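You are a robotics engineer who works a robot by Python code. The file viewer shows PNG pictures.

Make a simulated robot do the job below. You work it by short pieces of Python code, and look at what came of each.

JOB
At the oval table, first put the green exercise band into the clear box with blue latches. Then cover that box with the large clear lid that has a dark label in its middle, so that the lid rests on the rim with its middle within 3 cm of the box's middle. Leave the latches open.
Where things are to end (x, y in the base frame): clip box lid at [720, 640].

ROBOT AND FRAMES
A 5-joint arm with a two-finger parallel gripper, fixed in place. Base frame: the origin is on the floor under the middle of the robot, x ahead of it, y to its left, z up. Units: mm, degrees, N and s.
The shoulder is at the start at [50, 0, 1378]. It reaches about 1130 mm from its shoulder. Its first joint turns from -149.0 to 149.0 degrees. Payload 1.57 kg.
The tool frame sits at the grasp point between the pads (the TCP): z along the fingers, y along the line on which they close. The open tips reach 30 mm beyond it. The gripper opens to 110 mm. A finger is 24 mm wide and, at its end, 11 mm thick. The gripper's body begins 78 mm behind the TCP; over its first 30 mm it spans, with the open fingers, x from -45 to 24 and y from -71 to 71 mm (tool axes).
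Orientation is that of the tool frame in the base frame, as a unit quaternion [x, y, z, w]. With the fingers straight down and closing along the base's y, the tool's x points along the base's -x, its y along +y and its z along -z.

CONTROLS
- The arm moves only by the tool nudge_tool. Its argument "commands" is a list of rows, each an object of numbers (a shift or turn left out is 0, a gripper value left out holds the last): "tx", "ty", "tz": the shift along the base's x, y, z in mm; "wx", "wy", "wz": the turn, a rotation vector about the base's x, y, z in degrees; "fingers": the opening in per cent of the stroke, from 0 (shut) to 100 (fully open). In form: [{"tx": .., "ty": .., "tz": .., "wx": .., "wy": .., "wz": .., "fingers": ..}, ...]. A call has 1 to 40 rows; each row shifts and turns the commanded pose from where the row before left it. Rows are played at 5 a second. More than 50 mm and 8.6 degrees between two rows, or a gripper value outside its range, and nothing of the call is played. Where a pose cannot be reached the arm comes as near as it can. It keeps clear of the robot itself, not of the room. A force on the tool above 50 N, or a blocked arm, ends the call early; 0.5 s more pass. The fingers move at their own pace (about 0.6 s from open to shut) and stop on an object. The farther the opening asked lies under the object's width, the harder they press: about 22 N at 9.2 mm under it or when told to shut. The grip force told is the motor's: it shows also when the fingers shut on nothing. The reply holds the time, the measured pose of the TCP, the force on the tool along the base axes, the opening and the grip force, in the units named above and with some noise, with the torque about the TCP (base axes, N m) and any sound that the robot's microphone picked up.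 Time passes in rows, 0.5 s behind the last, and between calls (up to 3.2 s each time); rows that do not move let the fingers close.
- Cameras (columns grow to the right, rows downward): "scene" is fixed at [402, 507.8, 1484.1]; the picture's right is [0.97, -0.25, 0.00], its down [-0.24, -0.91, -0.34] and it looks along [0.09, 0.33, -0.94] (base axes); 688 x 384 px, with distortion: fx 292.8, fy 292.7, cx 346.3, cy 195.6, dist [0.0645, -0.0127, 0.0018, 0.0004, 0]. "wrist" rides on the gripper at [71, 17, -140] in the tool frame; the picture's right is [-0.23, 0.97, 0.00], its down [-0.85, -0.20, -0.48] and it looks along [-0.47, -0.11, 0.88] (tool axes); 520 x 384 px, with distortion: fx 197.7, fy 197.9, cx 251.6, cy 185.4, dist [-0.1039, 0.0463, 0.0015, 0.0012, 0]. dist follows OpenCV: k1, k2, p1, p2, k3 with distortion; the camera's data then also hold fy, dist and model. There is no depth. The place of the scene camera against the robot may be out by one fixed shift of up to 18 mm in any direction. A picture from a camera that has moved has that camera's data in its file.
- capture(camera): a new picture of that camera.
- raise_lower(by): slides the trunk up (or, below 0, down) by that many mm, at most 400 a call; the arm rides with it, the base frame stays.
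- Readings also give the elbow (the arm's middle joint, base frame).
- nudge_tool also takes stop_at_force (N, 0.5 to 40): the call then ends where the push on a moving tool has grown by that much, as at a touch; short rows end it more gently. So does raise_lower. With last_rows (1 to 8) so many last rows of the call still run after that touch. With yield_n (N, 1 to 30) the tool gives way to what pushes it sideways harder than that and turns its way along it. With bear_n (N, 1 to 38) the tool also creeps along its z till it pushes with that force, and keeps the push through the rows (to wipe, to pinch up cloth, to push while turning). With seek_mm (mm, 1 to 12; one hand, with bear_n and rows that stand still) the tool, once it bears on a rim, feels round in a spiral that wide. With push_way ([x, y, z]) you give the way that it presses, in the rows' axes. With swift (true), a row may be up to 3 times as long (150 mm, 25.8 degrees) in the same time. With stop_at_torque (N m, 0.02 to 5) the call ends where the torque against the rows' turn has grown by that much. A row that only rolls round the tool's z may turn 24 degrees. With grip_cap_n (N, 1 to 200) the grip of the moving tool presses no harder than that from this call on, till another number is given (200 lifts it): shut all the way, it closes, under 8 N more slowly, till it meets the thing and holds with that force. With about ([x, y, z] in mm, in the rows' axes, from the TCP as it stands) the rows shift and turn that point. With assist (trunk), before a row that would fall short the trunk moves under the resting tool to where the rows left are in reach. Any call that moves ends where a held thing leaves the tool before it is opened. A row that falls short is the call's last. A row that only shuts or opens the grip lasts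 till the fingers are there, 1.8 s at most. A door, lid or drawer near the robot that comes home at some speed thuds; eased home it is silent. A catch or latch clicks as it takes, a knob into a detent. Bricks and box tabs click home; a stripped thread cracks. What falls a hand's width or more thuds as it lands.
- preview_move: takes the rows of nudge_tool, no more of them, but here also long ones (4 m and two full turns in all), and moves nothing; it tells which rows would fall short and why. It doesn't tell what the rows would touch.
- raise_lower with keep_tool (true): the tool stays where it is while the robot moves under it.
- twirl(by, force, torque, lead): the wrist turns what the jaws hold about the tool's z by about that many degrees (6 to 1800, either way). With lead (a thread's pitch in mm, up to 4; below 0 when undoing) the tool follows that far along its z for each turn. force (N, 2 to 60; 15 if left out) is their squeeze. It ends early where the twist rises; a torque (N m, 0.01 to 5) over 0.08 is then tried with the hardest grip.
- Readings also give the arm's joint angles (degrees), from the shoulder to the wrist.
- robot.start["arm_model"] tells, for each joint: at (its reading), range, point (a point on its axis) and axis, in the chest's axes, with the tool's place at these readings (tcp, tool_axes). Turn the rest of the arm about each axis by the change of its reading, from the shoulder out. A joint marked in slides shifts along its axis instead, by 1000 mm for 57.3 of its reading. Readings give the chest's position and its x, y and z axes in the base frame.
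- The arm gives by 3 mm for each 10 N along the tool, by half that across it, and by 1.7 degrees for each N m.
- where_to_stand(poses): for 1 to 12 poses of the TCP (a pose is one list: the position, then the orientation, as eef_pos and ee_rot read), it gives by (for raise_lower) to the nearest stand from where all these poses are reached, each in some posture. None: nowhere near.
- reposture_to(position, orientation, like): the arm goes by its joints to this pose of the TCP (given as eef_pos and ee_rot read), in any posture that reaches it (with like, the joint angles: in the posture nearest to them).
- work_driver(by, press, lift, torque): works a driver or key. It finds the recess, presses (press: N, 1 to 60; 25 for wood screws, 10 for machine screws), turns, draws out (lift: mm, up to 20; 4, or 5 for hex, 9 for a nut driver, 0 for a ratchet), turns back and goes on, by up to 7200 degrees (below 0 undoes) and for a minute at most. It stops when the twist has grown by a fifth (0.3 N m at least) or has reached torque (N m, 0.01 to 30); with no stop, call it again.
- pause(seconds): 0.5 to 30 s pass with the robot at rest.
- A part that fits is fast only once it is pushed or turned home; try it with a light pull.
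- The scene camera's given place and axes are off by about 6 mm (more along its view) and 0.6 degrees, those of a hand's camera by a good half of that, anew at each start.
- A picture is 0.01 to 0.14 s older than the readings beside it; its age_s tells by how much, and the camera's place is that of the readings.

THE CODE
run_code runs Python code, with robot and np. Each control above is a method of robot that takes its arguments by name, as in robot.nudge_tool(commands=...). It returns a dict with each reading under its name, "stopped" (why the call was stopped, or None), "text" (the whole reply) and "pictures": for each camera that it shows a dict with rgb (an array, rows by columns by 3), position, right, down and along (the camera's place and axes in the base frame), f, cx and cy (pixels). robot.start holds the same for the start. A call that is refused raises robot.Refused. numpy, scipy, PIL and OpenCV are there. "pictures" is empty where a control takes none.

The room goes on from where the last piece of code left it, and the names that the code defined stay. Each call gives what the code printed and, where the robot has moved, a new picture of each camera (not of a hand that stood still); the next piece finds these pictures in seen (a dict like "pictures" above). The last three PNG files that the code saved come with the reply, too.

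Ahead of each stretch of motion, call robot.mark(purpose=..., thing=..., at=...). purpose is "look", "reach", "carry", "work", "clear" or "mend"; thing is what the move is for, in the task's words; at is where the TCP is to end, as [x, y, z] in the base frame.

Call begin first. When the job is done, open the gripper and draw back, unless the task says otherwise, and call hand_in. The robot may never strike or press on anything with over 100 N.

Request:
begin()

```text
The code runs in /workdir/runs/start0.
t: 0.0
eef_pos: [201.2, 626.8, 1140.6]
ee_rot: [0.0, 1.0, 0.0, 0.0]
wrist_force: [0.3, -0.5, 0.0]
torque: [-0.01, 0.0, -0.01]
grip_width: 109.8
gripper_force: 0.1
joint angles: [-76.4, 0.0, 0.0, 7.2, 0.0, -90.0, 76.4]
elbow: [175.3, 530.2, 1375.9]
trunk travel left (down, up): [-873.0, 97.0]
chest position: [-0.1, 0.3, 1377.7]
chest axes: [[1.0, -0.0002, 0.0001], [0.0002, 1.0, -0.0001], [-0.0001, 0.0001, 1.0]]
at 0 s; pictures: scene, wrist
```

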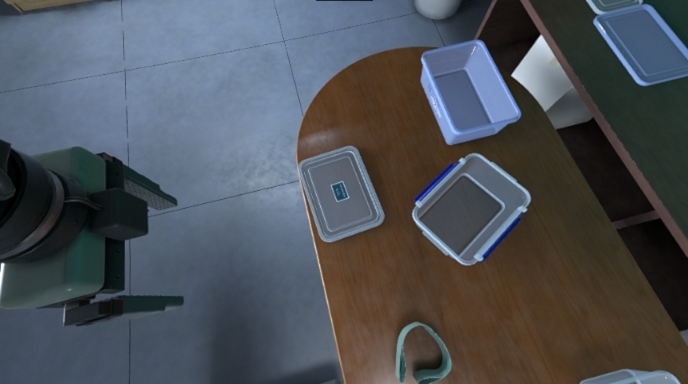

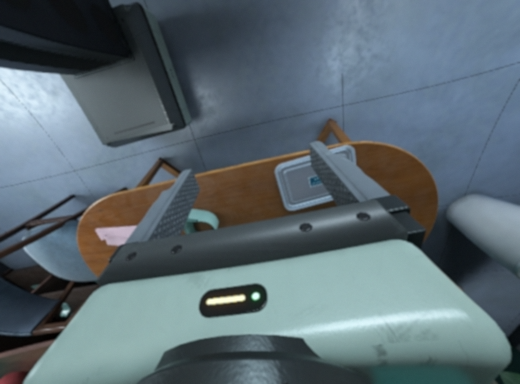

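```python
import cv2, json
from PIL import Image
s=robot.start
print({k:v for k,v in s.items() if k not in('pictures',)})
for k,p in s['pictures'].items():
    print(k,{a:b for a,b in p.items() if a!='rgb'})
im=s['pictures']['scene']['rgb']
Image.fromarray(im).resize((688*2,384*2),Image.LANCZOS).save('a.png')
Image.fromarray(im[120:290,280:550]).resize((270*5,170*5),Image.BICUBIC).save('b.png')
Image.fromarray(s['pictures']['wrist']['rgb']).resize((520*3,384*3),Image.BICUBIC).save('c.png')
```

```text
{'stopped': None, 'text': 't: 0.0\neef_pos: [201.2, 626.8, 1140.6]\nee_rot: [0.0, 1.0, 0.0, 0.0]\nwrist_force: [0.3, -0.5, 0.0]\ntorque: [-0.01, 0.0, -0.01]\ngrip_width: 109.8\ngripper_force: 0.1\njoint angles: [-76.4, 0.0, 0.0, 7.2, 0.0, -90.0, 76.4]\nelbow: [175.3, 530.2, 1375.9]\ntrunk travel left (down, up): [-873.0, 97.0]\nchest position: [-0.1, 0.3, 1377.7]\nchest axes: [[1.0, -0.0002, 0.0001], [0.0002, 1.0, -0.0001], [-0.0001, 0.0001, 1.0]]', 't': 0.0, 'eef_pos': [201.2, 626.8, 1140.6], 'ee_rot': [0.0, 1.0, 0.0, 0.0], 'wrist_force': [0.3, -0.5, 0.0], 'torque': [-0.01, 0.0, -0.01], 'grip_width': 109.8, 'gripper_force': 0.1, 'joint angles': [-76.4, 0.0, 0.0, 7.2, 0.0, -90.0, 76.4], 'elbow': [175.3, 530.2, 1375.9], 'trunk travel left (down, up)': [-873.0, 97.0], 'chest position': [-0.1, 0.3, 1377.7], 'chest axes': [[1.0, -0.0002, 0.0001], [0.0002, 1.0, -0.0001], [-0.0001, 0.0001, 1.0]], 'arm_model': {'at': [-76.38, 0.01, 0.0, 7.21, 0.0, -90.0, 76.39], 'range': [[-147.0, 147.0], [0.0, 0.0], [0.0, 0.0], [0.0, 22.0], [-164.0, 164.0], [-115.0, 115.0], [-172.0, 172.0]], 'point': [[50.1, -0.1, -109.8], [50.1, -0.1, 0.2], [144.2, 388.7, 0.2], [178.6, 530.3, 0.2], [178.6, 530.3, 0.2], [202.1, 627.5, 0.2], [202.1, 627.5, -64.8]], 'axis': [[-0.0001, 0.0001, -1.0], [0.0, 0.0, 0.0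], [0.0, 0.0, 0.0], [0.2354, 0.9719, 0.0001], [0.2354, 0.9719, 0.0001], [0.9719, -0.2354, 0.0], [0.0, 0.0, -1.0]], 'slides': [False, False, False, True, False, False, False], 'tcp': [202.1, 627.5, -237.8], 'tool_axes': [[-1.0, 0.0001, 0.0], [0.0001, 1.0, 0.0], [0.0, 0.0, -1.0]]}}
scene {'position': array([ 402. ,  507.8, 1484.1]), 'right': array([ 0.9676, -0.2526,  0.    ]), 'down': array([-0.2375, -0.9097, -0.3408]), 'along': array([ 0.0861,  0.3297, -0.9402]), 'f': 292.8, 'cx': 346.3, 'cy': 195.6, 'fy': 292.7, 'dist': array([ 0.0645, -0.0127,  0.0018,  0.0004,  0.    ]), 'model': 'radial', 'age_s': 0.09}
wrist {'position': array([ 131. ,  644.2, 1278.8]), 'right': array([ 2.287e-01,  9.735e-01, -7.000e-04]), 'down': array([ 0.8554, -0.2007,  0.4776]), 'along': array([ 0.4647, -0.1098, -0.8786]), 'f': 197.7, 'cx': 251.6, 'cy': 185.4, 'fy': 197.9, 'dist': array([-0.1039,  0.0463,  0.0015,  0.0012,  0.    ]), 'model': 'radial', 'age_s': 0.031}
at 0 s; pictures: a.png, b.png, c.png
```

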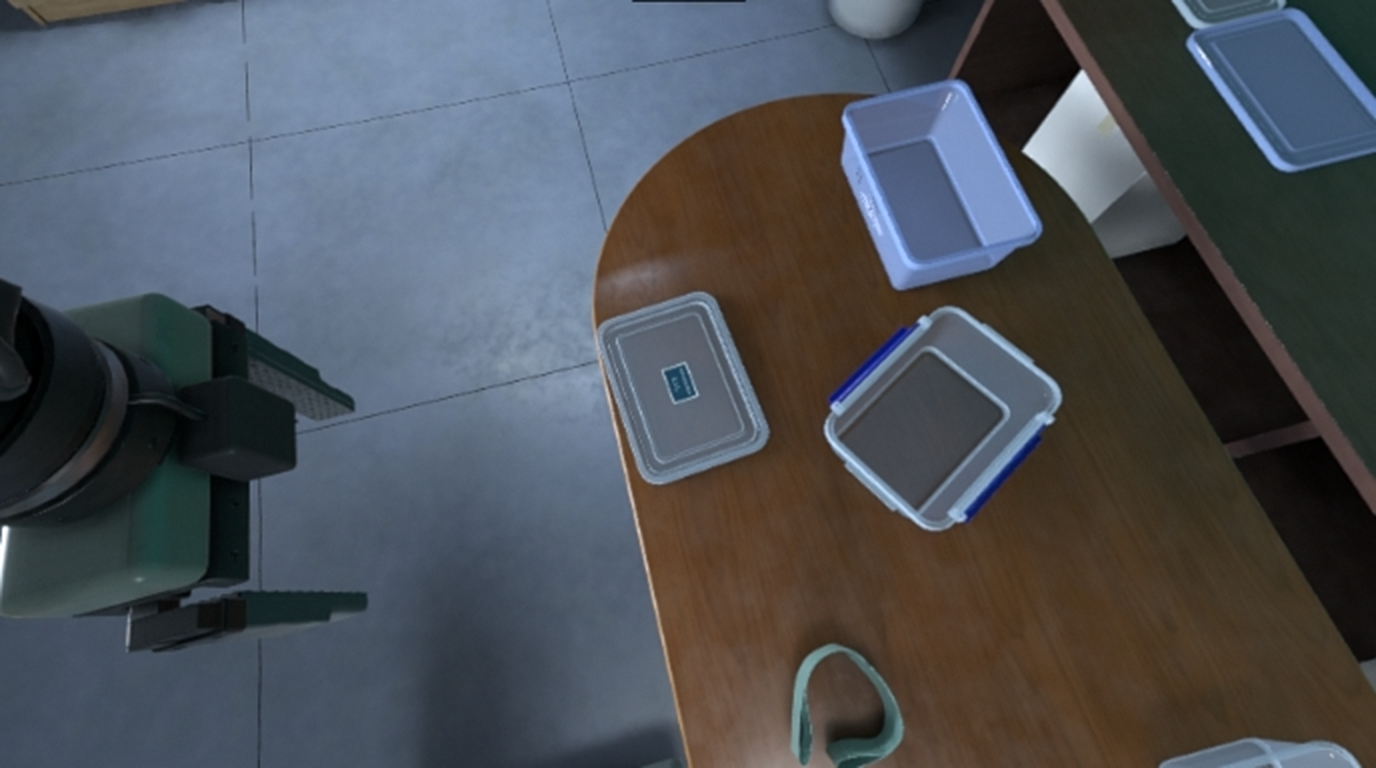

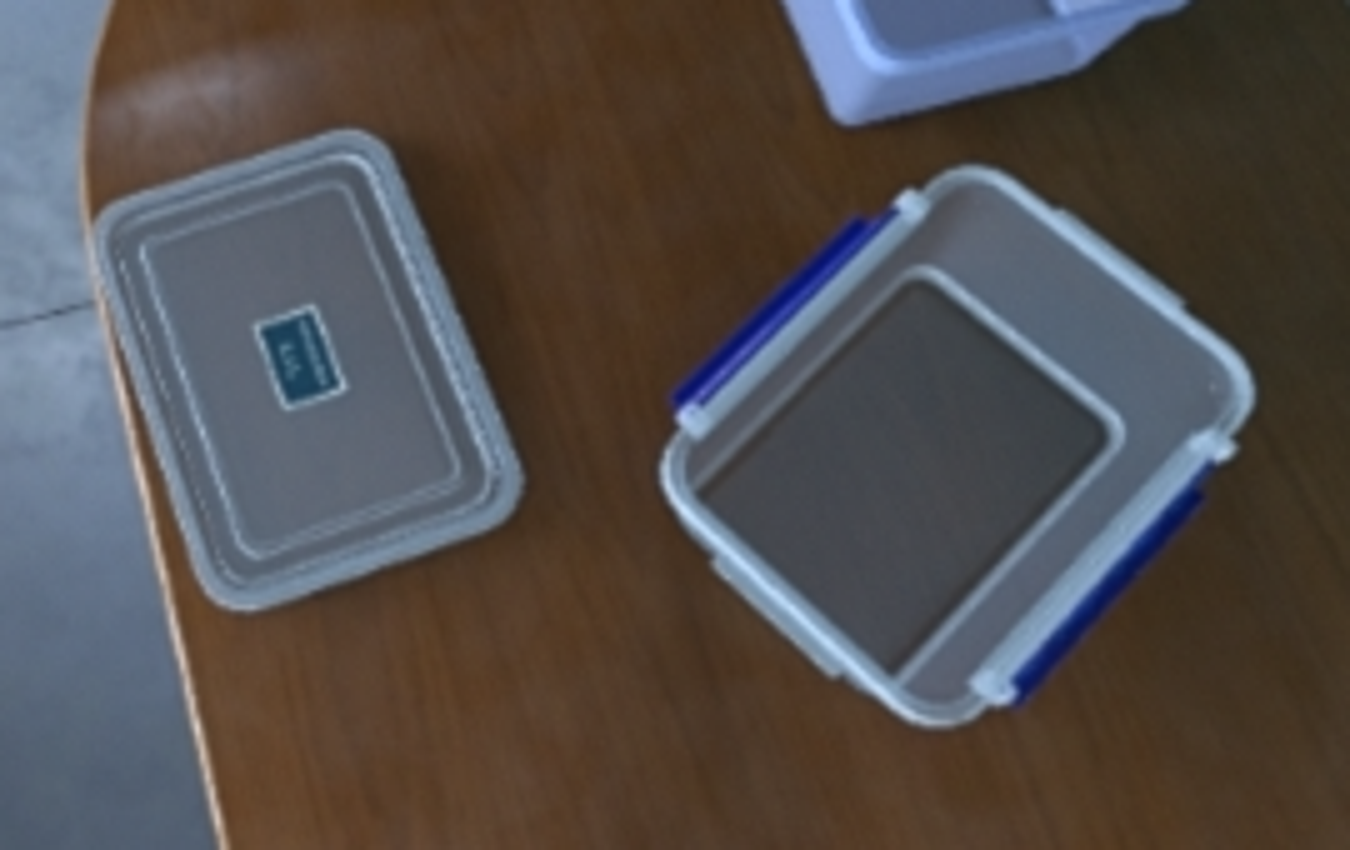

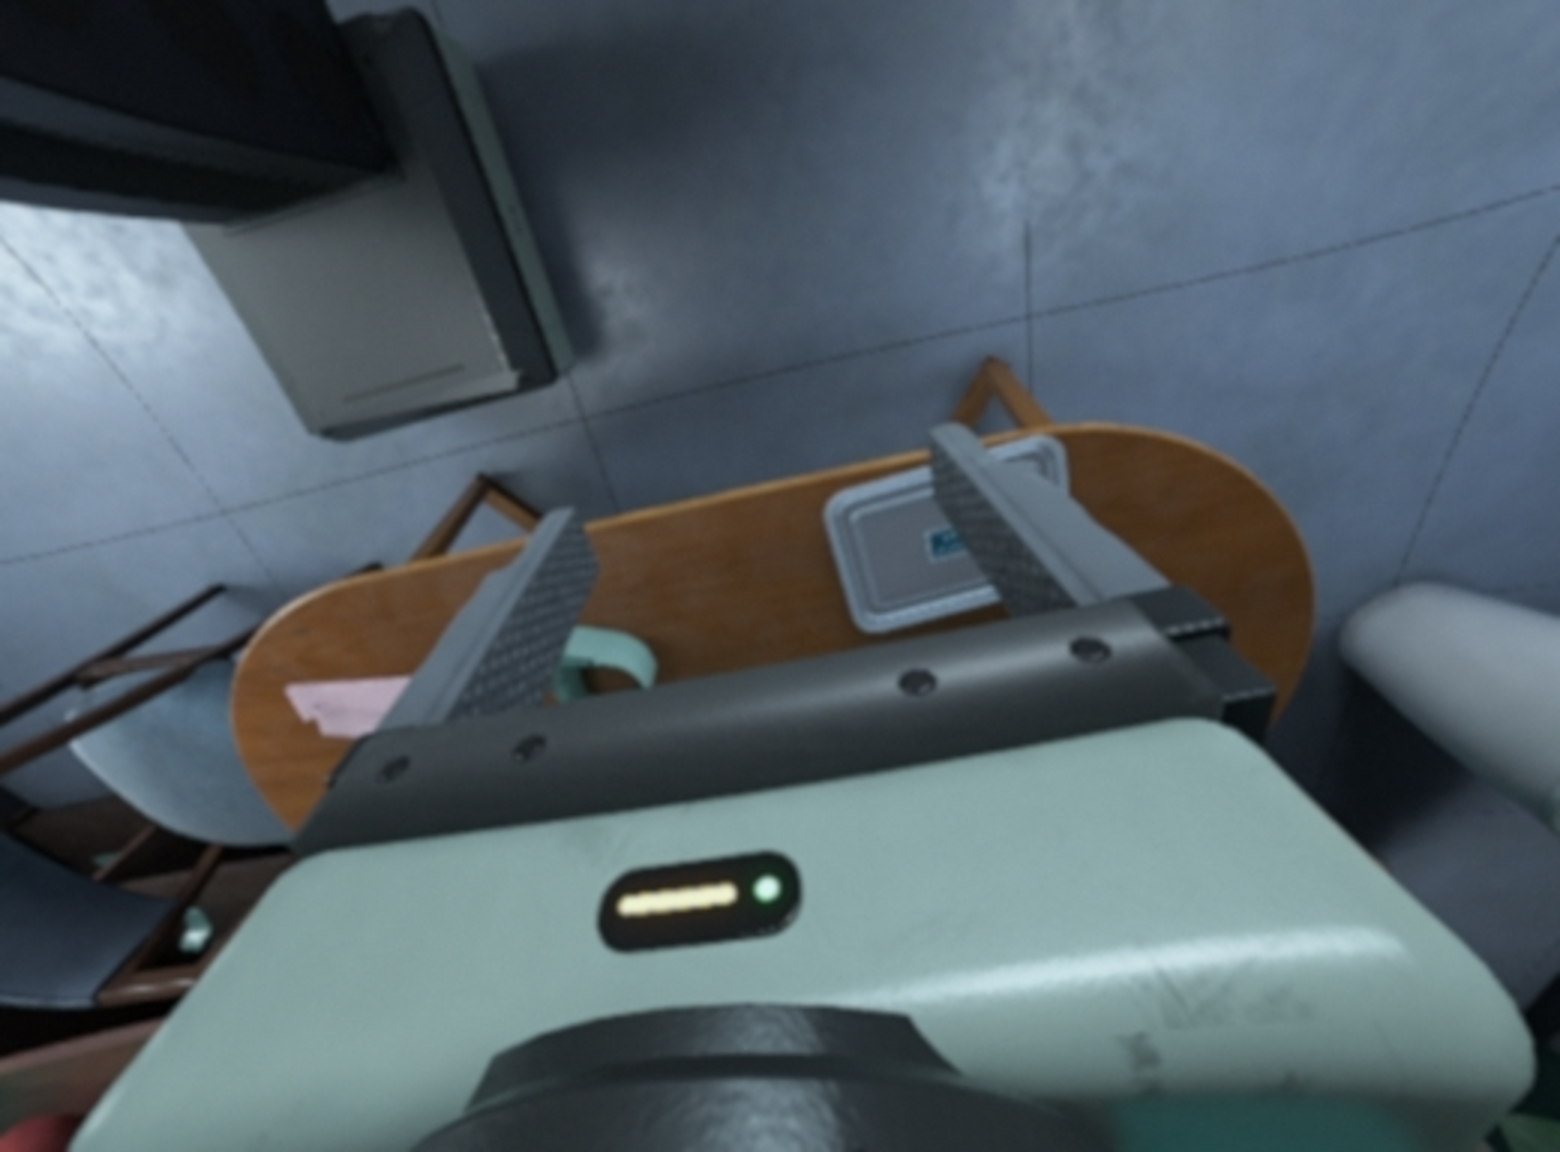

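```python
from scipy.spatial.transform import Rotation as Rot
np.set_printoptions(precision=1,suppress=True)
def K(p): return np.array([[p['f'],0,p['cx']],[0,p['fy'],p['cy']],[0,0,1.]])
def Rm(p): return np.array([p['right'],p['down'],p['along']]).T
def ray(p,uv):
    n=cv2.undistortPointsIter(np.array([[uv]],float),K(p),np.array(p['dist'],float),None,None,(cv2.TERM_CRITERIA_COUNT|cv2.TERM_CRITERIA_EPS,100,1e-9))[0,0]
    d=Rm(p)@np.array([n[0],n[1],1.]); return np.array(p['position'],float),d/np.linalg.norm(d)
def onz(p,uv,z):
    o,d=ray(p,uv); return o+d*(z-o[2])/d[2]
def proj(p,X):
    X=np.atleast_2d(np.array(X,float)); c=(X-np.array(p['position']))@np.linalg.inv(Rm(p)).T
    uv,_=cv2.projectPoints(c,np.zeros(3),np.zeros(3),K(p),np.array(p['dist'],float)); return uv[:,0]
def tri(obs):
    A=np.zeros((3,3));b=np.zeros(3);rs=[ray(p,uv) for p,uv in obs]
    for o,d in rs:
        M=np.eye(3)-np.outer(d,d);A+=M;b+=M@o
    X=np.linalg.solve(A,b); return X,[round(float(np.linalg.norm(np.cross(X-o,d))),1) for o,d in rs]
def crop(p,x0,y0,x1,y1,k,name,grid=10):
    im=p['rgb'] if isinstance(p,dict) else p
    c=cv2.resize(np.ascontiguousarray(im[y0:y1,x0:x1]),None,fx=k,fy=k,interpolation=cv2.INTER_CUBIC)
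    if grid:
        for x in range((x0//grid+1)*grid,x1,grid):
            X=int((x-x0+.5)*k); cv2.line(c,(X,0),(X,8),(255,255,0),1); cv2.putText(c,str(x),(X-12,20),0,.4,(255,255,0),1)
        for y in range((y0//grid+1)*grid,y1,grid):
            Y=int((y-y0+.5)*k); cv2.line(c,(0,Y),(8,Y),(255,255,0),1); cv2.putText(c,str(y),(10,Y+4),0,.4,(255,255,0),1)
    Image.fromarray(c).save(name)
def avg(cam,n=6):
    ps=[robot.capture(camera=cam)['pictures'][cam] for _ in range(n)]
    p=dict(ps[-1]); p['rgb']=np.mean([q['rgb'].astype(float) for q in ps],0).round().astype(np.uint8)
    for k in('position','right','down','along'): p[k]=np.mean([q[k] for q in ps],0)
    return p
S0=avg('scene');W0=avg('wrist')
crop(S0,290,135,395,250,10,'a.png')
crop(W0,265,135,365,220,12,'b.png')
crop(S0,380,310,470,384,12,'c.png')
print(robot.preview_move(commands=[{'tx':300,'ty':-350,'tz':-250}])['text'])
```

```text
would fall short: row 1 (row 1: the arm can't take that pose from this posture; short by 522.0 mm and 0.0 degrees; the last pose is in reach with the trunk moved by -250.0 mm; with assist the robot looks for a place from which the rows are in reach)
at 0 s; pictures: scene, wrist, a.png, b.png, c.png
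```

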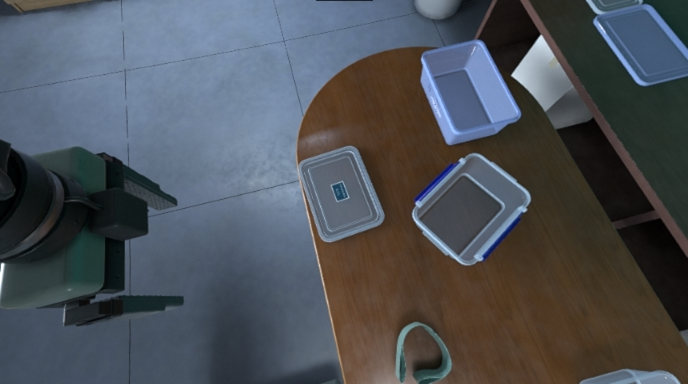

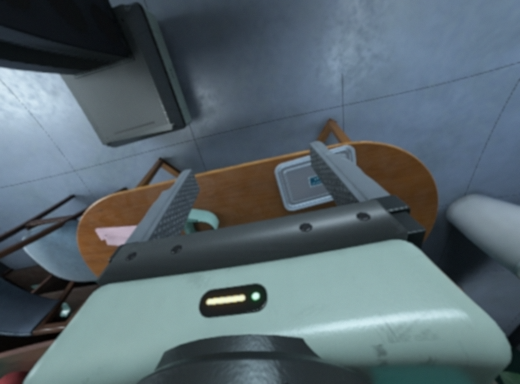

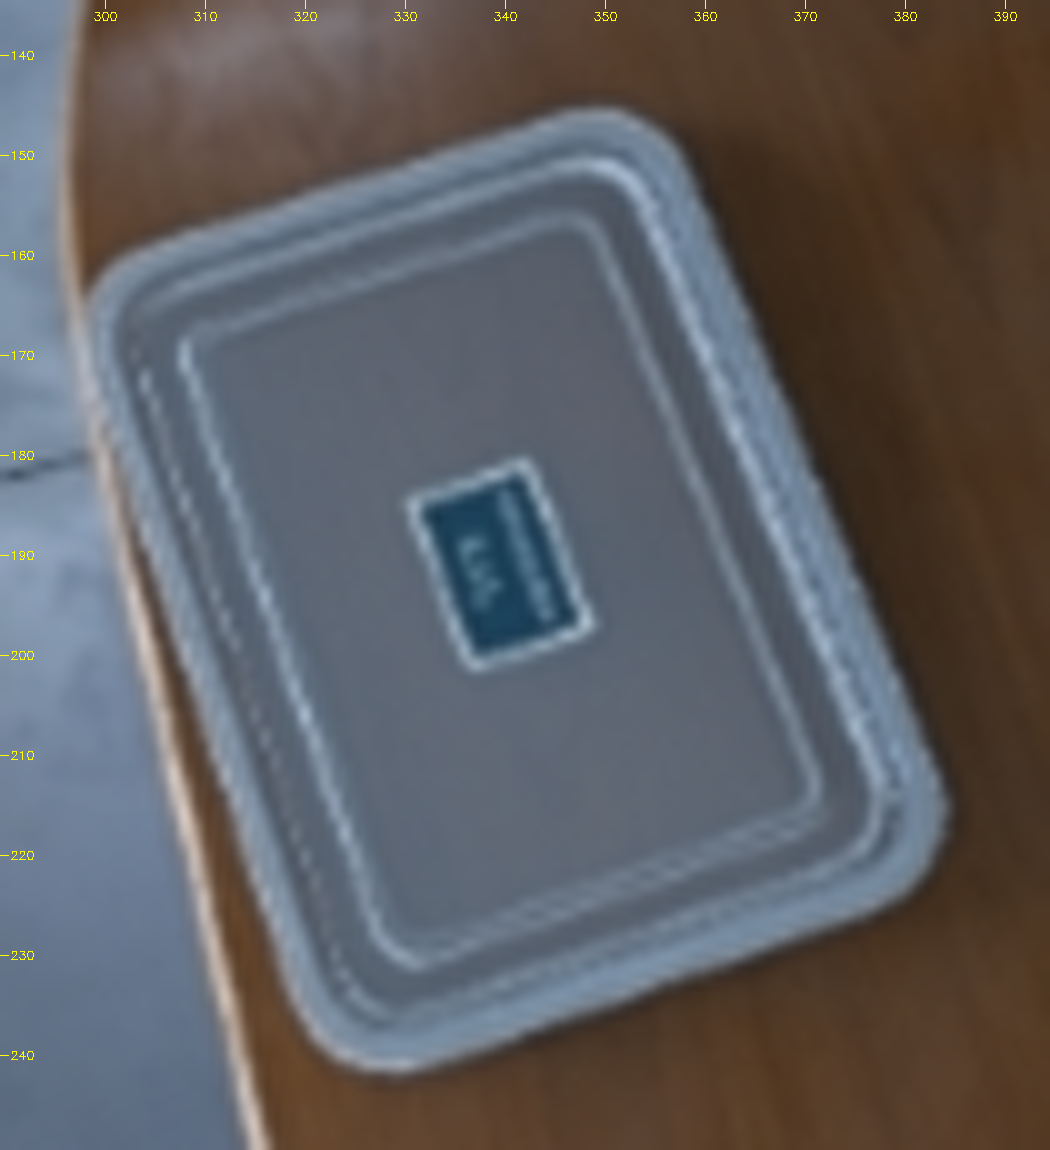

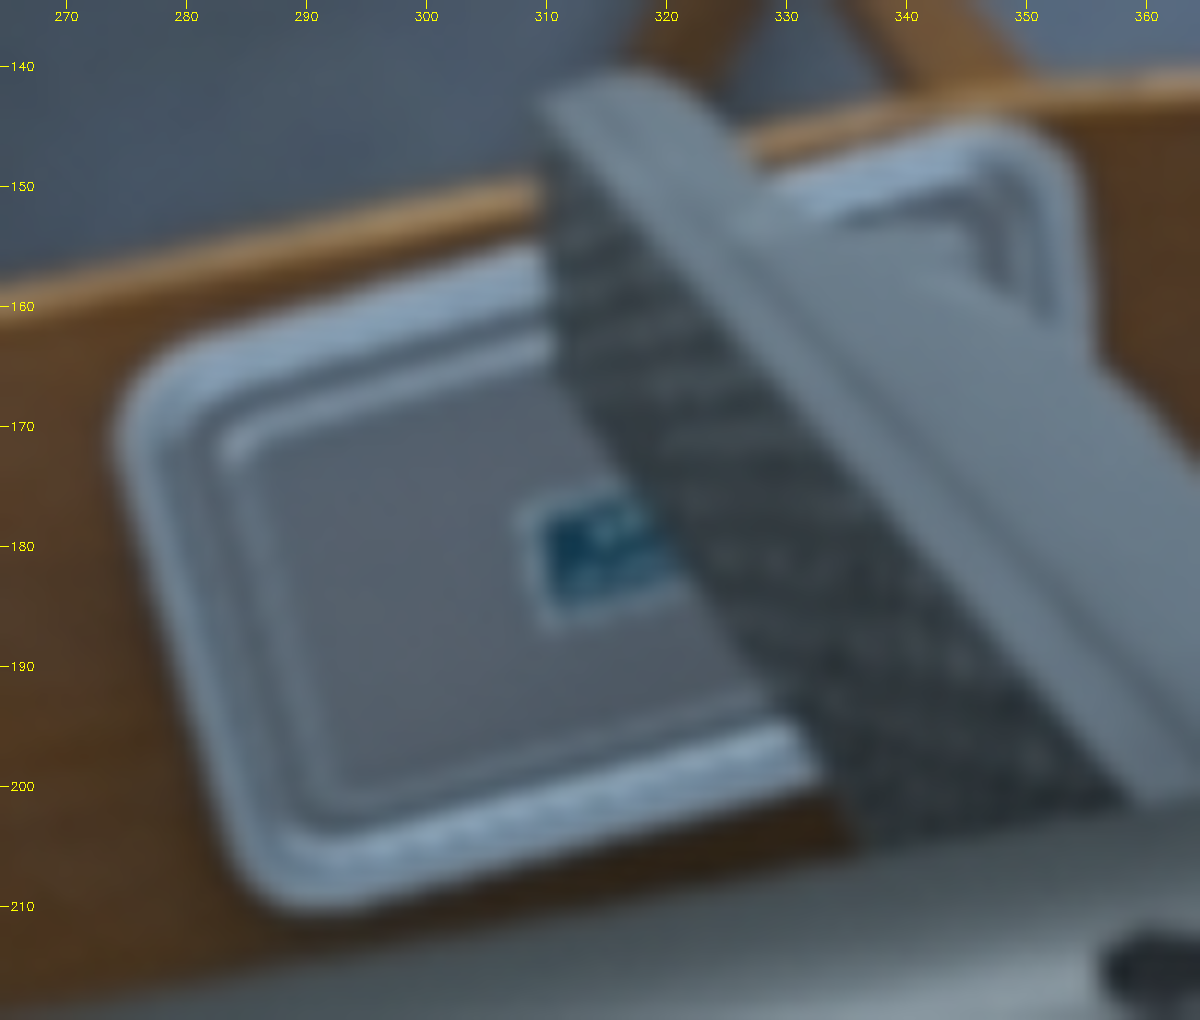

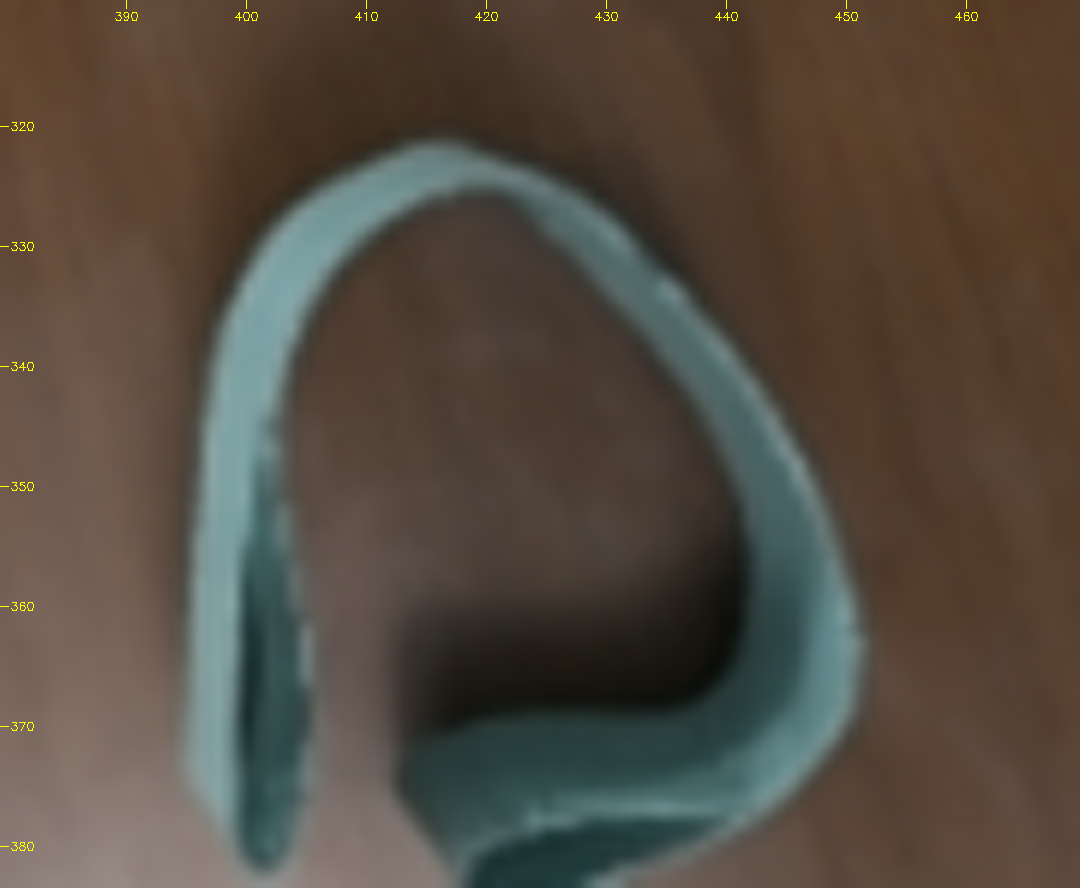

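```python
for a,b in [((336.8,201),(308.3,177)),((348.5,197),(310.3,186.3)),((329,230.3),(283.8,171.5)),((370.5,215),(291.5,201))]:
    print(tri([(S0,a),(W0,b)]))
# floor crossings
print(onz(S0,(125.3,70),0),onz(S0,(284,40.5),0),onz(W0,(1029/3-.33,316/3-.33),0),onz(S0,(129,219),0))
for z in (740,760,780):
    print(z,'lid',[onz(S0,u,z+10) for u in [(339.5,191),(295,163),(354.5,142),(389,221),(322,245)]])
    print('edge',[onz(S0,u,z) for u in [(296,150),(299,180),(314.5,249),(343,383)]])
    print('edgeW',[onz(W0,u,z) for u in [(265,159),(300,151.5),(197,175),(350,142)]])
    print('band',[onz(S0,u,z+35) for u in [(401,381),(402,345),(418,323),(437,335),(450,362),(440,377),(420,381)]])
crop(S0,400,140,545,275,8,'a.png')
for r in [[{'tz':-20}],[{'tz':-50}],[{'tz':-100}],[{'tx':300,'ty':-150}],[{'tx':300,'ty':-350}]]:
    print(r,robot.preview_move(commands=r)['text'])
```

```text
(array([441.2, 761.8, 718.6]), [5.6, 5.6])
(array([475.3, 764.5, 720.6]), [5.4, 5.4])
(array([401.2, 686.9, 724.8]), [4.5, 4.5])
(array([518.9, 698.3, 720.1]), [7.0, 7.0])
[-564.  2163.6    0. ] [ 416.5 2176.     0. ] [ 383.4 1163.7    0. ] [-564.7 1186.6    0. ]
740 lid [array([454.9, 782.5, 750. ]), array([355.9, 894.3, 750. ]), array([532.9, 916.7, 750. ]), array([558.2, 670. , 750. ]), array([377. , 653.2, 750. ])]
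edge [array([366.1, 939.2, 740. ]), array([355.7, 845.9, 740. ]), array([356.1, 650.2, 740. ]), array([355. , 356.2, 740. ])]
edgeW [array([340.1, 634.6, 740. ]), array([340.2, 736.8, 740. ]), array([342.9, 423.3, 740. ]), array([343. , 880.8, 740. ])]
band [array([473.3, 337.2, 775. ]), array([496.3, 397.7, 775. ]), array([544. , 429.3, 775. ]), array([575.5, 397.5, 775. ]), array([583.1, 344.4, 775. ]), array([553.1, 324.6, 775. ]), array([511. , 327.9, 775. ])]
760 lid [array([453.5, 775.1, 770. ]), array([357.2, 883.7, 770. ]), array([529.4, 905.6, 770. ]), array([553.9, 665.6, 770. ]), array([377.7, 649.2, 770. ])]
edge [array([367.1, 927.6, 760. ]), array([357. , 836.8, 760. ]), array([357.3, 646.3, 760. ]), array([356.3, 360.3, 760. ])]
edgeW [array([332.3, 634.9, 760. ]), array([332.4, 733.4, 760. ]), array([335.1, 431.5, 760. ]), array([335.2, 872. , 760. ])]
band [array([471.3, 342. , 795. ]), array([493.7, 400.8, 795. ]), array([540. , 431.5, 795. ]), array([570.6, 400.6, 795. ]), array([578., 349., 795.]), array([548.8, 329.8, 795. ]), array([507.9, 332.9, 795. ])]
780 lid [array([452. , 767.6, 790. ]), array([358.4, 873.2, 790. ]), array([525.8, 894.5, 790. ]), array([549.7, 661.1, 790. ]), array([378.4, 645.3, 790. ])]
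edge [array([368.1, 916. , 780. ]), array([358.2, 827.7, 780. ]), array([358.6, 642.5, 780. ]), array([357.5, 364.3, 780. ])]
edgeW [array([324.6, 635.3, 780. ]), array([324.6, 730. , 780. ]), array([327.2, 439.7, 780. ]), array([327.3, 863.2, 780. ])]
band [array([469.3, 346.8, 815. ]), array([491. , 403.9, 815. ]), array([536. , 433.7, 815. ]), array([565.7, 403.7, 815. ]), array([572.9, 353.6, 815. ]), array([544.5, 335. , 815. ]), array([504.8, 338. , 815. ])]
[{'tz': -20}] would fall short: row 1 (row 1: the arm can't take that pose from this posture; short by 20.0 mm and 0.0 degrees; no clear posture reaches the last pose from here; with assist the robot looks for a place from which the rows are in reach)
[{'tz': -50}] would fall short: row 1 (row 1: the arm can't take that pose from this posture; short by 49.0 mm and 0.0 degrees; the last pose is in reach with the trunk moved by -50.0 mm; with assist the robot looks for a place from which the rows are in reach)
[{'tz': -100}] would fall short: row 1 (row 1: the arm can't take that pose from this posture; short by 99.0 mm and 0.0 degrees; the last pose is in reach with the trunk moved by -100.0 mm; with assist the robot looks for a place from which the rows are in reach)
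[{'tx': 300, 'ty': -150}] every row is in reach
[{'tx': 300, 'ty': -350}] every row is in reach
at 0 s; pictures: scene, wrist, a.png
```

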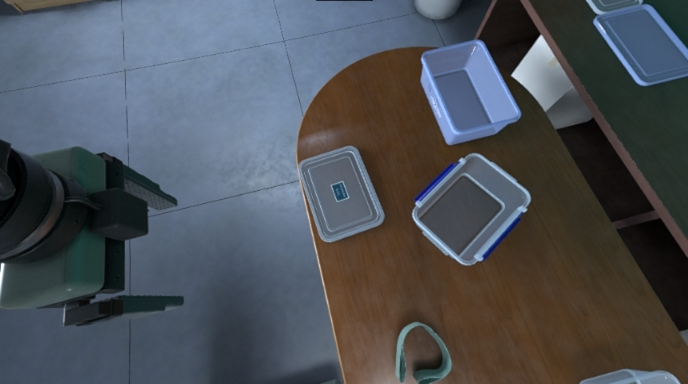

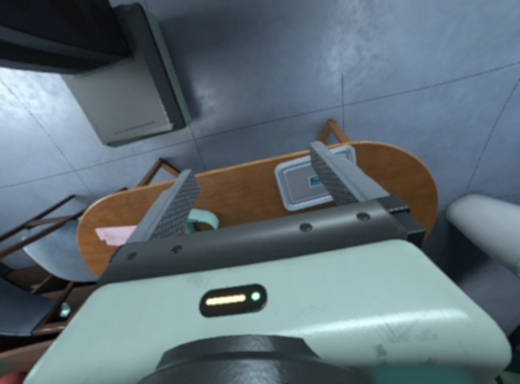

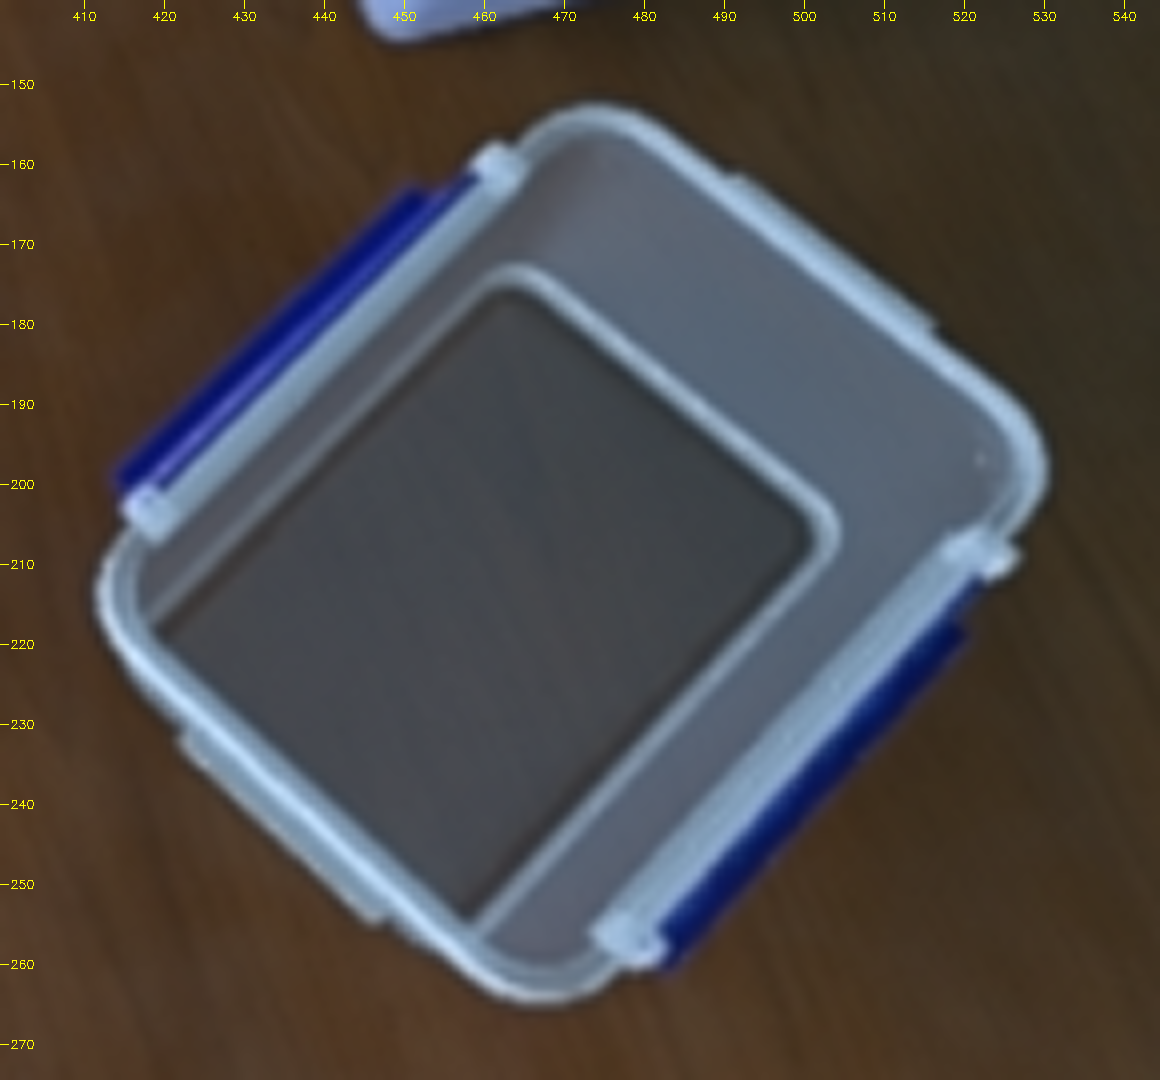

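```python
def draw(p,pts,col=(255,0,0),k=1,x0=0,y0=0,im=None,closed=False,line=False):
    uv=(proj(p,pts)-[x0,y0]+.5)*k
    if line: cv2.polylines(im,[uv.round().astype(np.int32)],closed,col,1,cv2.LINE_AA)
    else:
        for u in uv: cv2.circle(im,(int(u[0]),int(u[1])),3,col,-1)
    return im
def big(p,x0,y0,x1,y1,k,gamma=1):
    c=cv2.resize(np.ascontiguousarray(p['rgb'][y0:y1,x0:x1]),None,fx=k,fy=k,interpolation=cv2.INTER_CUBIC)
    return (255*(c/255.)**gamma).astype(np.uint8)
T=np.array(s['eef_pos'])
pts=[T+[dx,dy,-30] for dx in(-12,12) for dy in(-66,-55,55,66)]
print(proj(S0,pts))
im=big(S0,90,140,200,330,6,.7);draw(S0,pts,k=6,x0=90,y0=140,im=im);Image.fromarray(im).save('a.png')
im=big(W0,130,120,400,250,5,.7);draw(W0,pts,k=5,x0=130,y0=120,im=im);Image.fromarray(im).save('b.png')
```

```text
[[157.3 307.6]
 [157.1 297.7]
 [154.3 210.8]
 [154.  203.1]
 [179.1 301.5]
 [178.7 291.8]
 [173.8 206.3]
 [173.3 198.7]]
at 0 s; pictures: a.png, b.png
```

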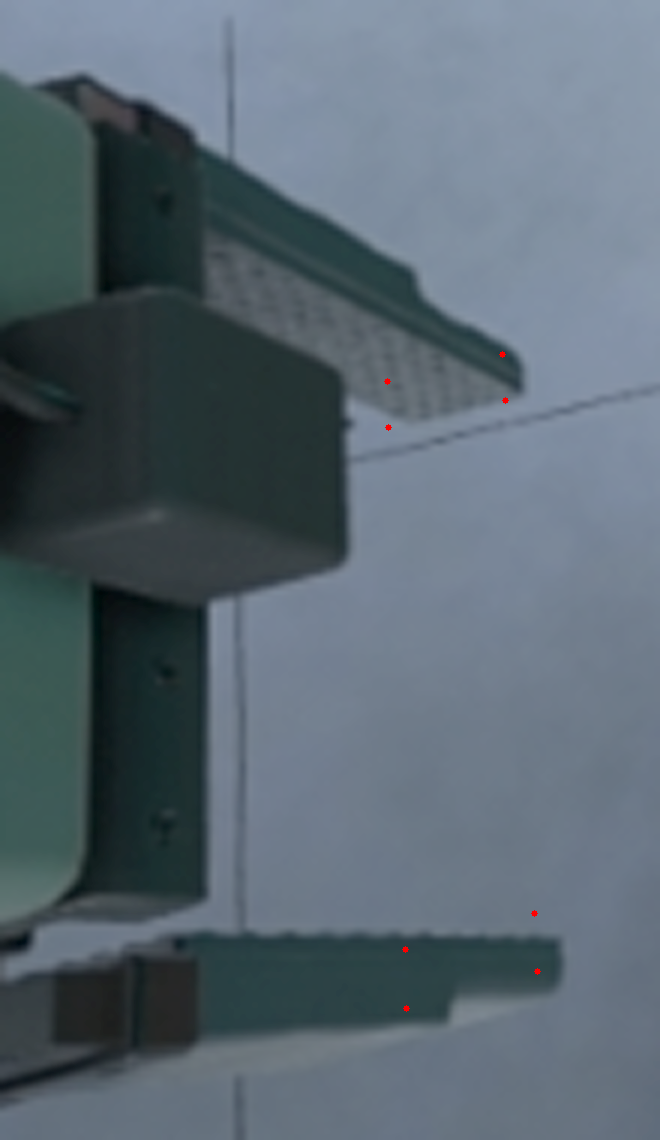

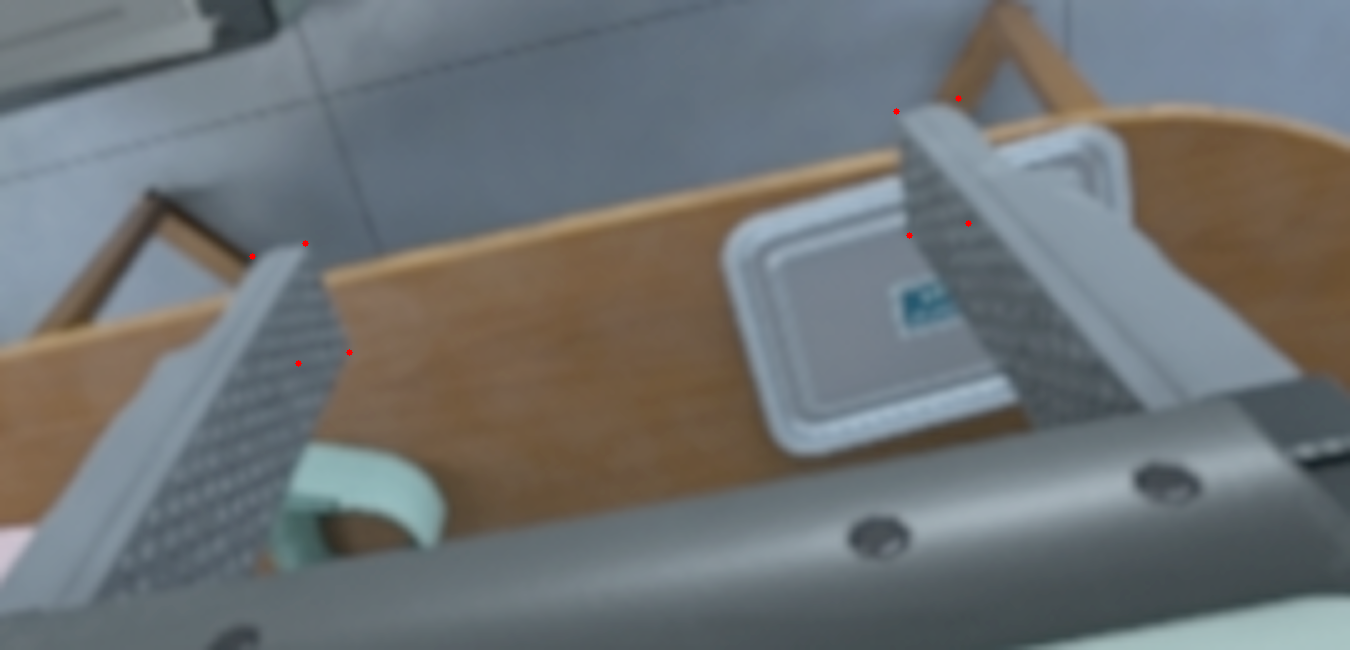

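```python
from scipy.optimize import least_squares
def adjS(p,x):
    q=dict(p);R=Rot.from_rotvec(np.radians(x[3:6])).as_matrix()
    q['position']=np.array(p['position'])+x[:3]
    for k in('right','down','along'): q[k]=R@np.array(p[k])
    return q
def adjW(p,x):
    q=dict(p);M=Rm(p);R=M@Rot.from_rotvec(np.radians(x[3:6])).as_matrix()
    q['position']=np.array(p['position'])+M@x[:3]
    q['right'],q['down'],q['along']=R.T
    return q
known=[('S',S0,T+[11.5,55,-30],(176.6,205)),('S',S0,T+[11.5,-55,-30],(183,295.8)),('S',S0,T+[-11.5,55,-30],(157.8,209.8)),
       ('W',W0,T+[-11.5,55,-30],(309,142.8)),('W',W0,T+[-11.5,-55,-30],(191,169)),('W',W0,T+[11.5,-55,-30],(199.3,190))]
tracks=[[('S',S0,a),('W',W0,b)] for a,b in [((336.8,201),(308.3,177)),((348.5,197),(310.3,186.3)),((329,230.3),(283.8,171.5)),((370.5,215),(291.5,201))]]
def BA(known,tracks,extra=None):
    X0=[tri([(p,u) for _,p,u in t])[0] for t in tracks]
    def f(x):
        A=lambda c,p: adjS(p,x[:6]) if c=='S' else adjW(p,x[6:12])
        r=[x[:3]/11,x[3:6]/.45,x[6:9]/2.5,x[9:12]/.25]
        for c,p,X,u in known: r.append((proj(A(c,p),X)[0]-u)/1.0)
        for i,t in enumerate(tracks):
            for c,p,u in t: r.append((proj(A(c,p),x[12+3*i:15+3*i])[0]-u)/.6)
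        if extra: r.append(extra(x,A))
        return np.concatenate(r)
    o=least_squares(f,np.concatenate([np.zeros(12)]+X0))
    return o
def ex(x,A):
    s_=A('S',S0);w=A('W',W0)
    return np.array([(onz(s_,(290,183.2),0)[1]-onz(w,(342.7,105),0)[1])/8,(onz(s_,(302,112),0)[0]-onz(w,(342.7,105),0)[0])/8])
o=BA(known,tracks,ex);xc=o.x[:12]
print(xc.round(2).tolist(),o.x[12:].reshape(-1,3),o.fun)
Sc=adjS(S0,xc[:6])
z=o.x[14]-8
print('band',[onz(Sc,u,z+40) for u in [(401,381),(402,345),(418,323),(437,335),(450,362),(440,377),(420,381)]])
for h in(90,110,130):print('box',[onz(Sc,u,z+h) for u in [(417.5,203),(461.5,160),(523,208.5),(478,257),(469,206)]])
print('floor',[onz(Sc,u,z+3) for u in [(464,171),(506,205),(457,257),(415,219)]])
```

```text
[-9.15, 9.99, -18.88, -0.5, 0.77, -0.25, -0.66, -0.69, -0.48, -0.16, 0.24, 0.01] [[422.1 752.1 752.1]
 [453.7 754.3 754.7]
 [384.8 682.2 757.6]
 [494.2 692.6 755. ]] [-0.8  0.9 -1.7 -1.1  1.7 -0.6 -0.3 -0.3 -0.2 -0.6  1.   0.   0.2  0.1
  0.1 -0.8 -0.4 -0.  -0.4 -0.  -0.2 -0.  -0.1 -0.3  0.   0.2  0.3  0.
  0.   0.   0.   0.  -0.   0.1  0.1  0.  -0.   0.8  1.   0.2 -0.7  0.7]
band [array([451.6, 347.6, 784.1]), array([473.9, 405.7, 784.1]), array([519.6, 436. , 784.1]), array([549.7, 405.4, 784.1]), array([556.8, 354.4, 784.1]), array([528. , 335.4, 784.1]), array([487.7, 338.5, 784.1])]
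box [array([593. , 673.8, 834.1]), array([726.9, 747.8, 834.1]), array([808.5, 603.3, 834.1]), array([673.5, 529.9, 834.1]), array([699.7, 638.1, 834.1])]
box [array([586.6, 668.9, 854.1]), array([716.3, 740.5, 854.1]), array([795.3, 600.6, 854.1]), array([664.6, 529.5, 854.1]), array([690. , 634.2, 854.1])]
box [array([580.3, 663.9, 874.1]), array([705.8, 733.2, 874.1]), array([782.2, 597.9, 874.1]), array([655.7, 529.2, 874.1]), array([680.3, 630.4, 874.1])]
floor [array([767.1, 747.9, 747.1]), array([830.4, 633.9, 747.1]), array([664.8, 543.7, 747.1]), array([600.4, 657.1, 747.1])]
at 0 s; pictures: none, as the robot has not moved
```

```python
def Rdown(yaw): # yaw: direction of tool y (closing line) in base
    return Rot.from_euler('z',yaw-90,degrees=True)*Rot.from_quat([0,1,0,0])
def ease(n):
    t=np.linspace(0,1,n+1); return (1-np.cos(np.pi*t))/2
def mkrows(Ps,Rs,F=None):
    rows=[]
    for i in range(1,len(Ps)):
        d=Ps[i]-Ps[i-1];w=np.degrees((Rs[i]*Rs[i-1].inv()).as_rotvec())
        r=dict(tx=float(d[0]),ty=float(d[1]),tz=float(d[2]),wx=float(w[0]),wy=float(w[1]),wz=float(w[2]))
        if F is not None: r['fingers']=float(F[i] if hasattr(F,'__len__') else F)
        rows.append(r)
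    return rows
def flat(dx,dy,dyaw=0,fingers=None,v=42,w=7.5):
    n=int(np.ceil(max(np.hypot(dx,dy)/v,abs(dyaw)/w)*np.pi/2)); n=max(n,1)
    e=np.diff(ease(n))
    rows=[dict(tx=float(dx*a),ty=float(dy*a),wz=float(dyaw*a)) for a in e]
    if fingers is not None: rows[0]['fingers']=fingers
    return rows
def show(r):
    global last
    last=r
    print(r['text'])
rows=flat(555-201.2,405-626.8,-60,45)
print(len(rows),robot.preview_move(commands=rows)['text'])
robot.mark(purpose='reach',thing='green exercise band',at=[555,405,790])
show(robot.nudge_tool(commands=rows))
W1=avg('wrist');S1=avg('scene')
crop(W1,0,0,520,260,3,'a.png',20)
```

```text
16 every row is in reach
t: 3.5
eef_pos: [556.5, 406.0, 1139.9]
ee_rot: [0.5, 0.866, 0.001, -0.002]
wrist_force: [0.0, -0.7, -0.1]
torque: [0.0, -0.02, -0.02]
grip_width: 49.6
gripper_force: 0.1
joint angles: [-38.7, 0.0, 0.0, 7.3, 0.2, -89.9, 98.5]
elbow: [479.2, 344.5, 1380.1]
joints allow a turn about the tool's z of: [70.0, -270.0]
trunk travel left (down, up): [-873.0, 97.0]
chest position: [0.0, 0.4, 1377.7]
chest axes: [[1.0, -0.0002, 0.0], [0.0002, 1.0, -0.0001], [0.0, 0.0001, 1.0]]
at 4 s; pictures: scene, wrist, a.png
```

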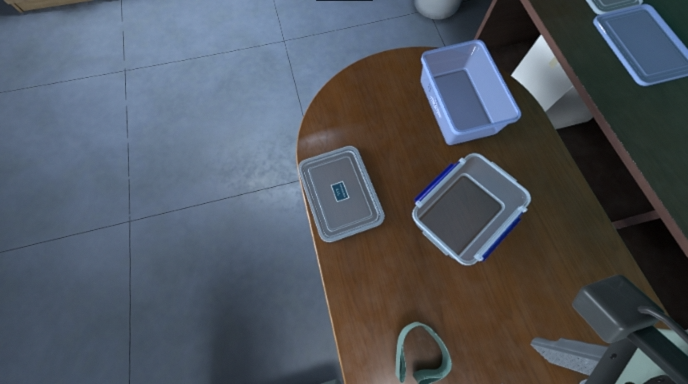

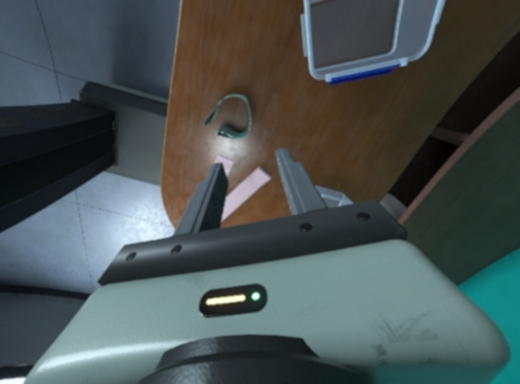

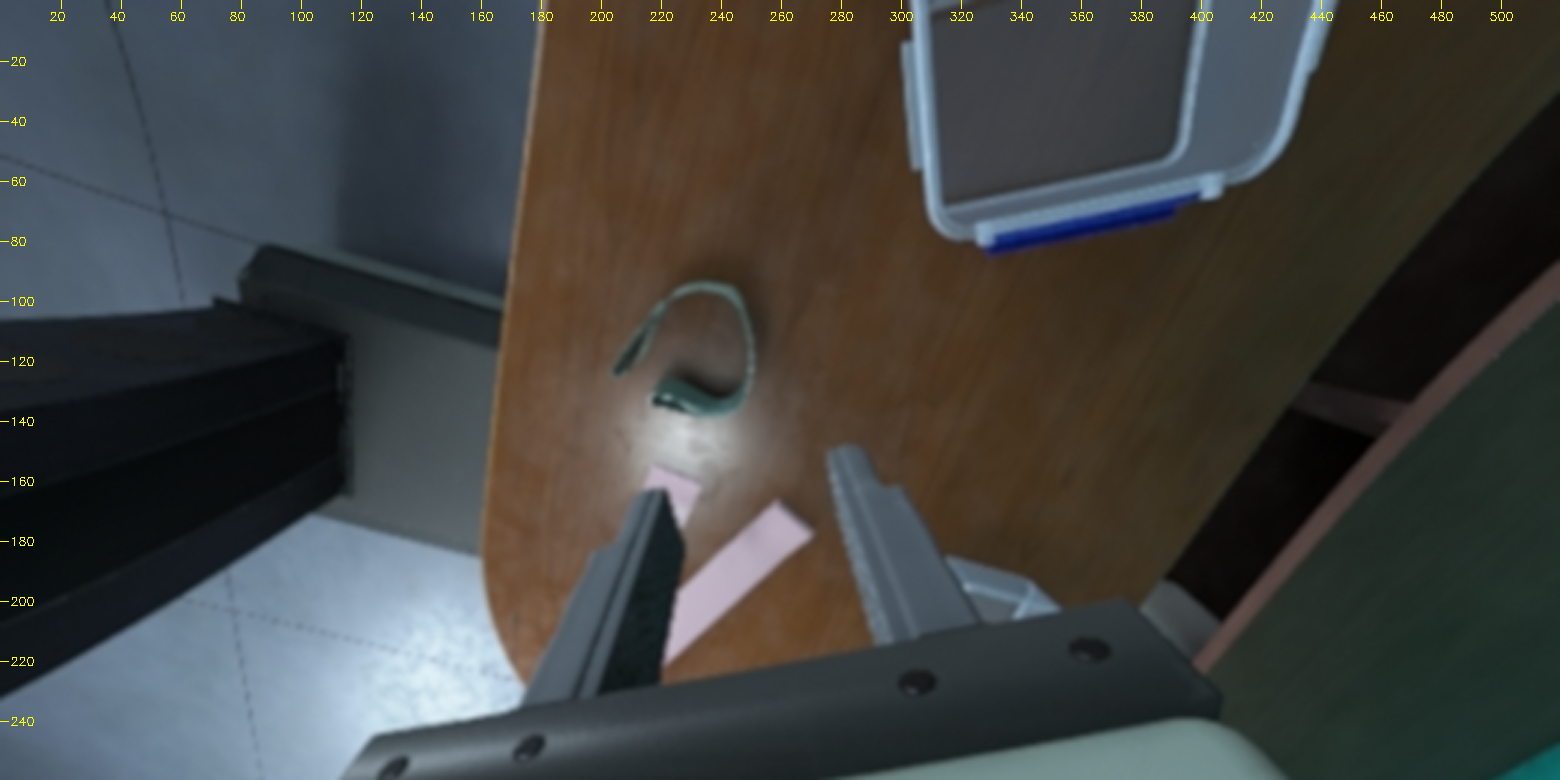

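```python
T1=np.array(last['eef_pos']);R1=Rot.from_quat(last['ee_rot'])
show(robot.raise_lower(by=-250))
T2=np.array(last['eef_pos']);R2=Rot.from_quat(last['ee_rot'])
W2=avg('wrist');S2=avg('scene')
crop(W2,100,20,360,240,5,'a.png',20)
crop(W1,190,0,450,190,6,'b.png',10)
crop(S2,380,250,600,384,6,'c.png',10)
```

```text
t: 6.9
eef_pos: [555.8, 405.9, 889.4]
ee_rot: [0.498, 0.867, 0.001, 0.0]
wrist_force: [-0.4, 0.5, 0.0]
torque: [-0.02, 0.03, -0.02]
grip_width: 49.6
gripper_force: 0.1
joint angles: [-38.7, 0.0, 0.0, 7.3, 0.1, -89.9, 98.5]
elbow: [477.1, 342.2, 1126.9]
trunk travel left (down, up): [-623.0, 347.0]
chest position: [0.2, 0.7, 1127.8]
chest axes: [[1.0, -0.0002, 0.0], [0.0002, 1.0, 0.0], [0.0, 0.0, 1.0]]
at 7 s; pictures: scene, wrist, a.png, b.png, c.png
```

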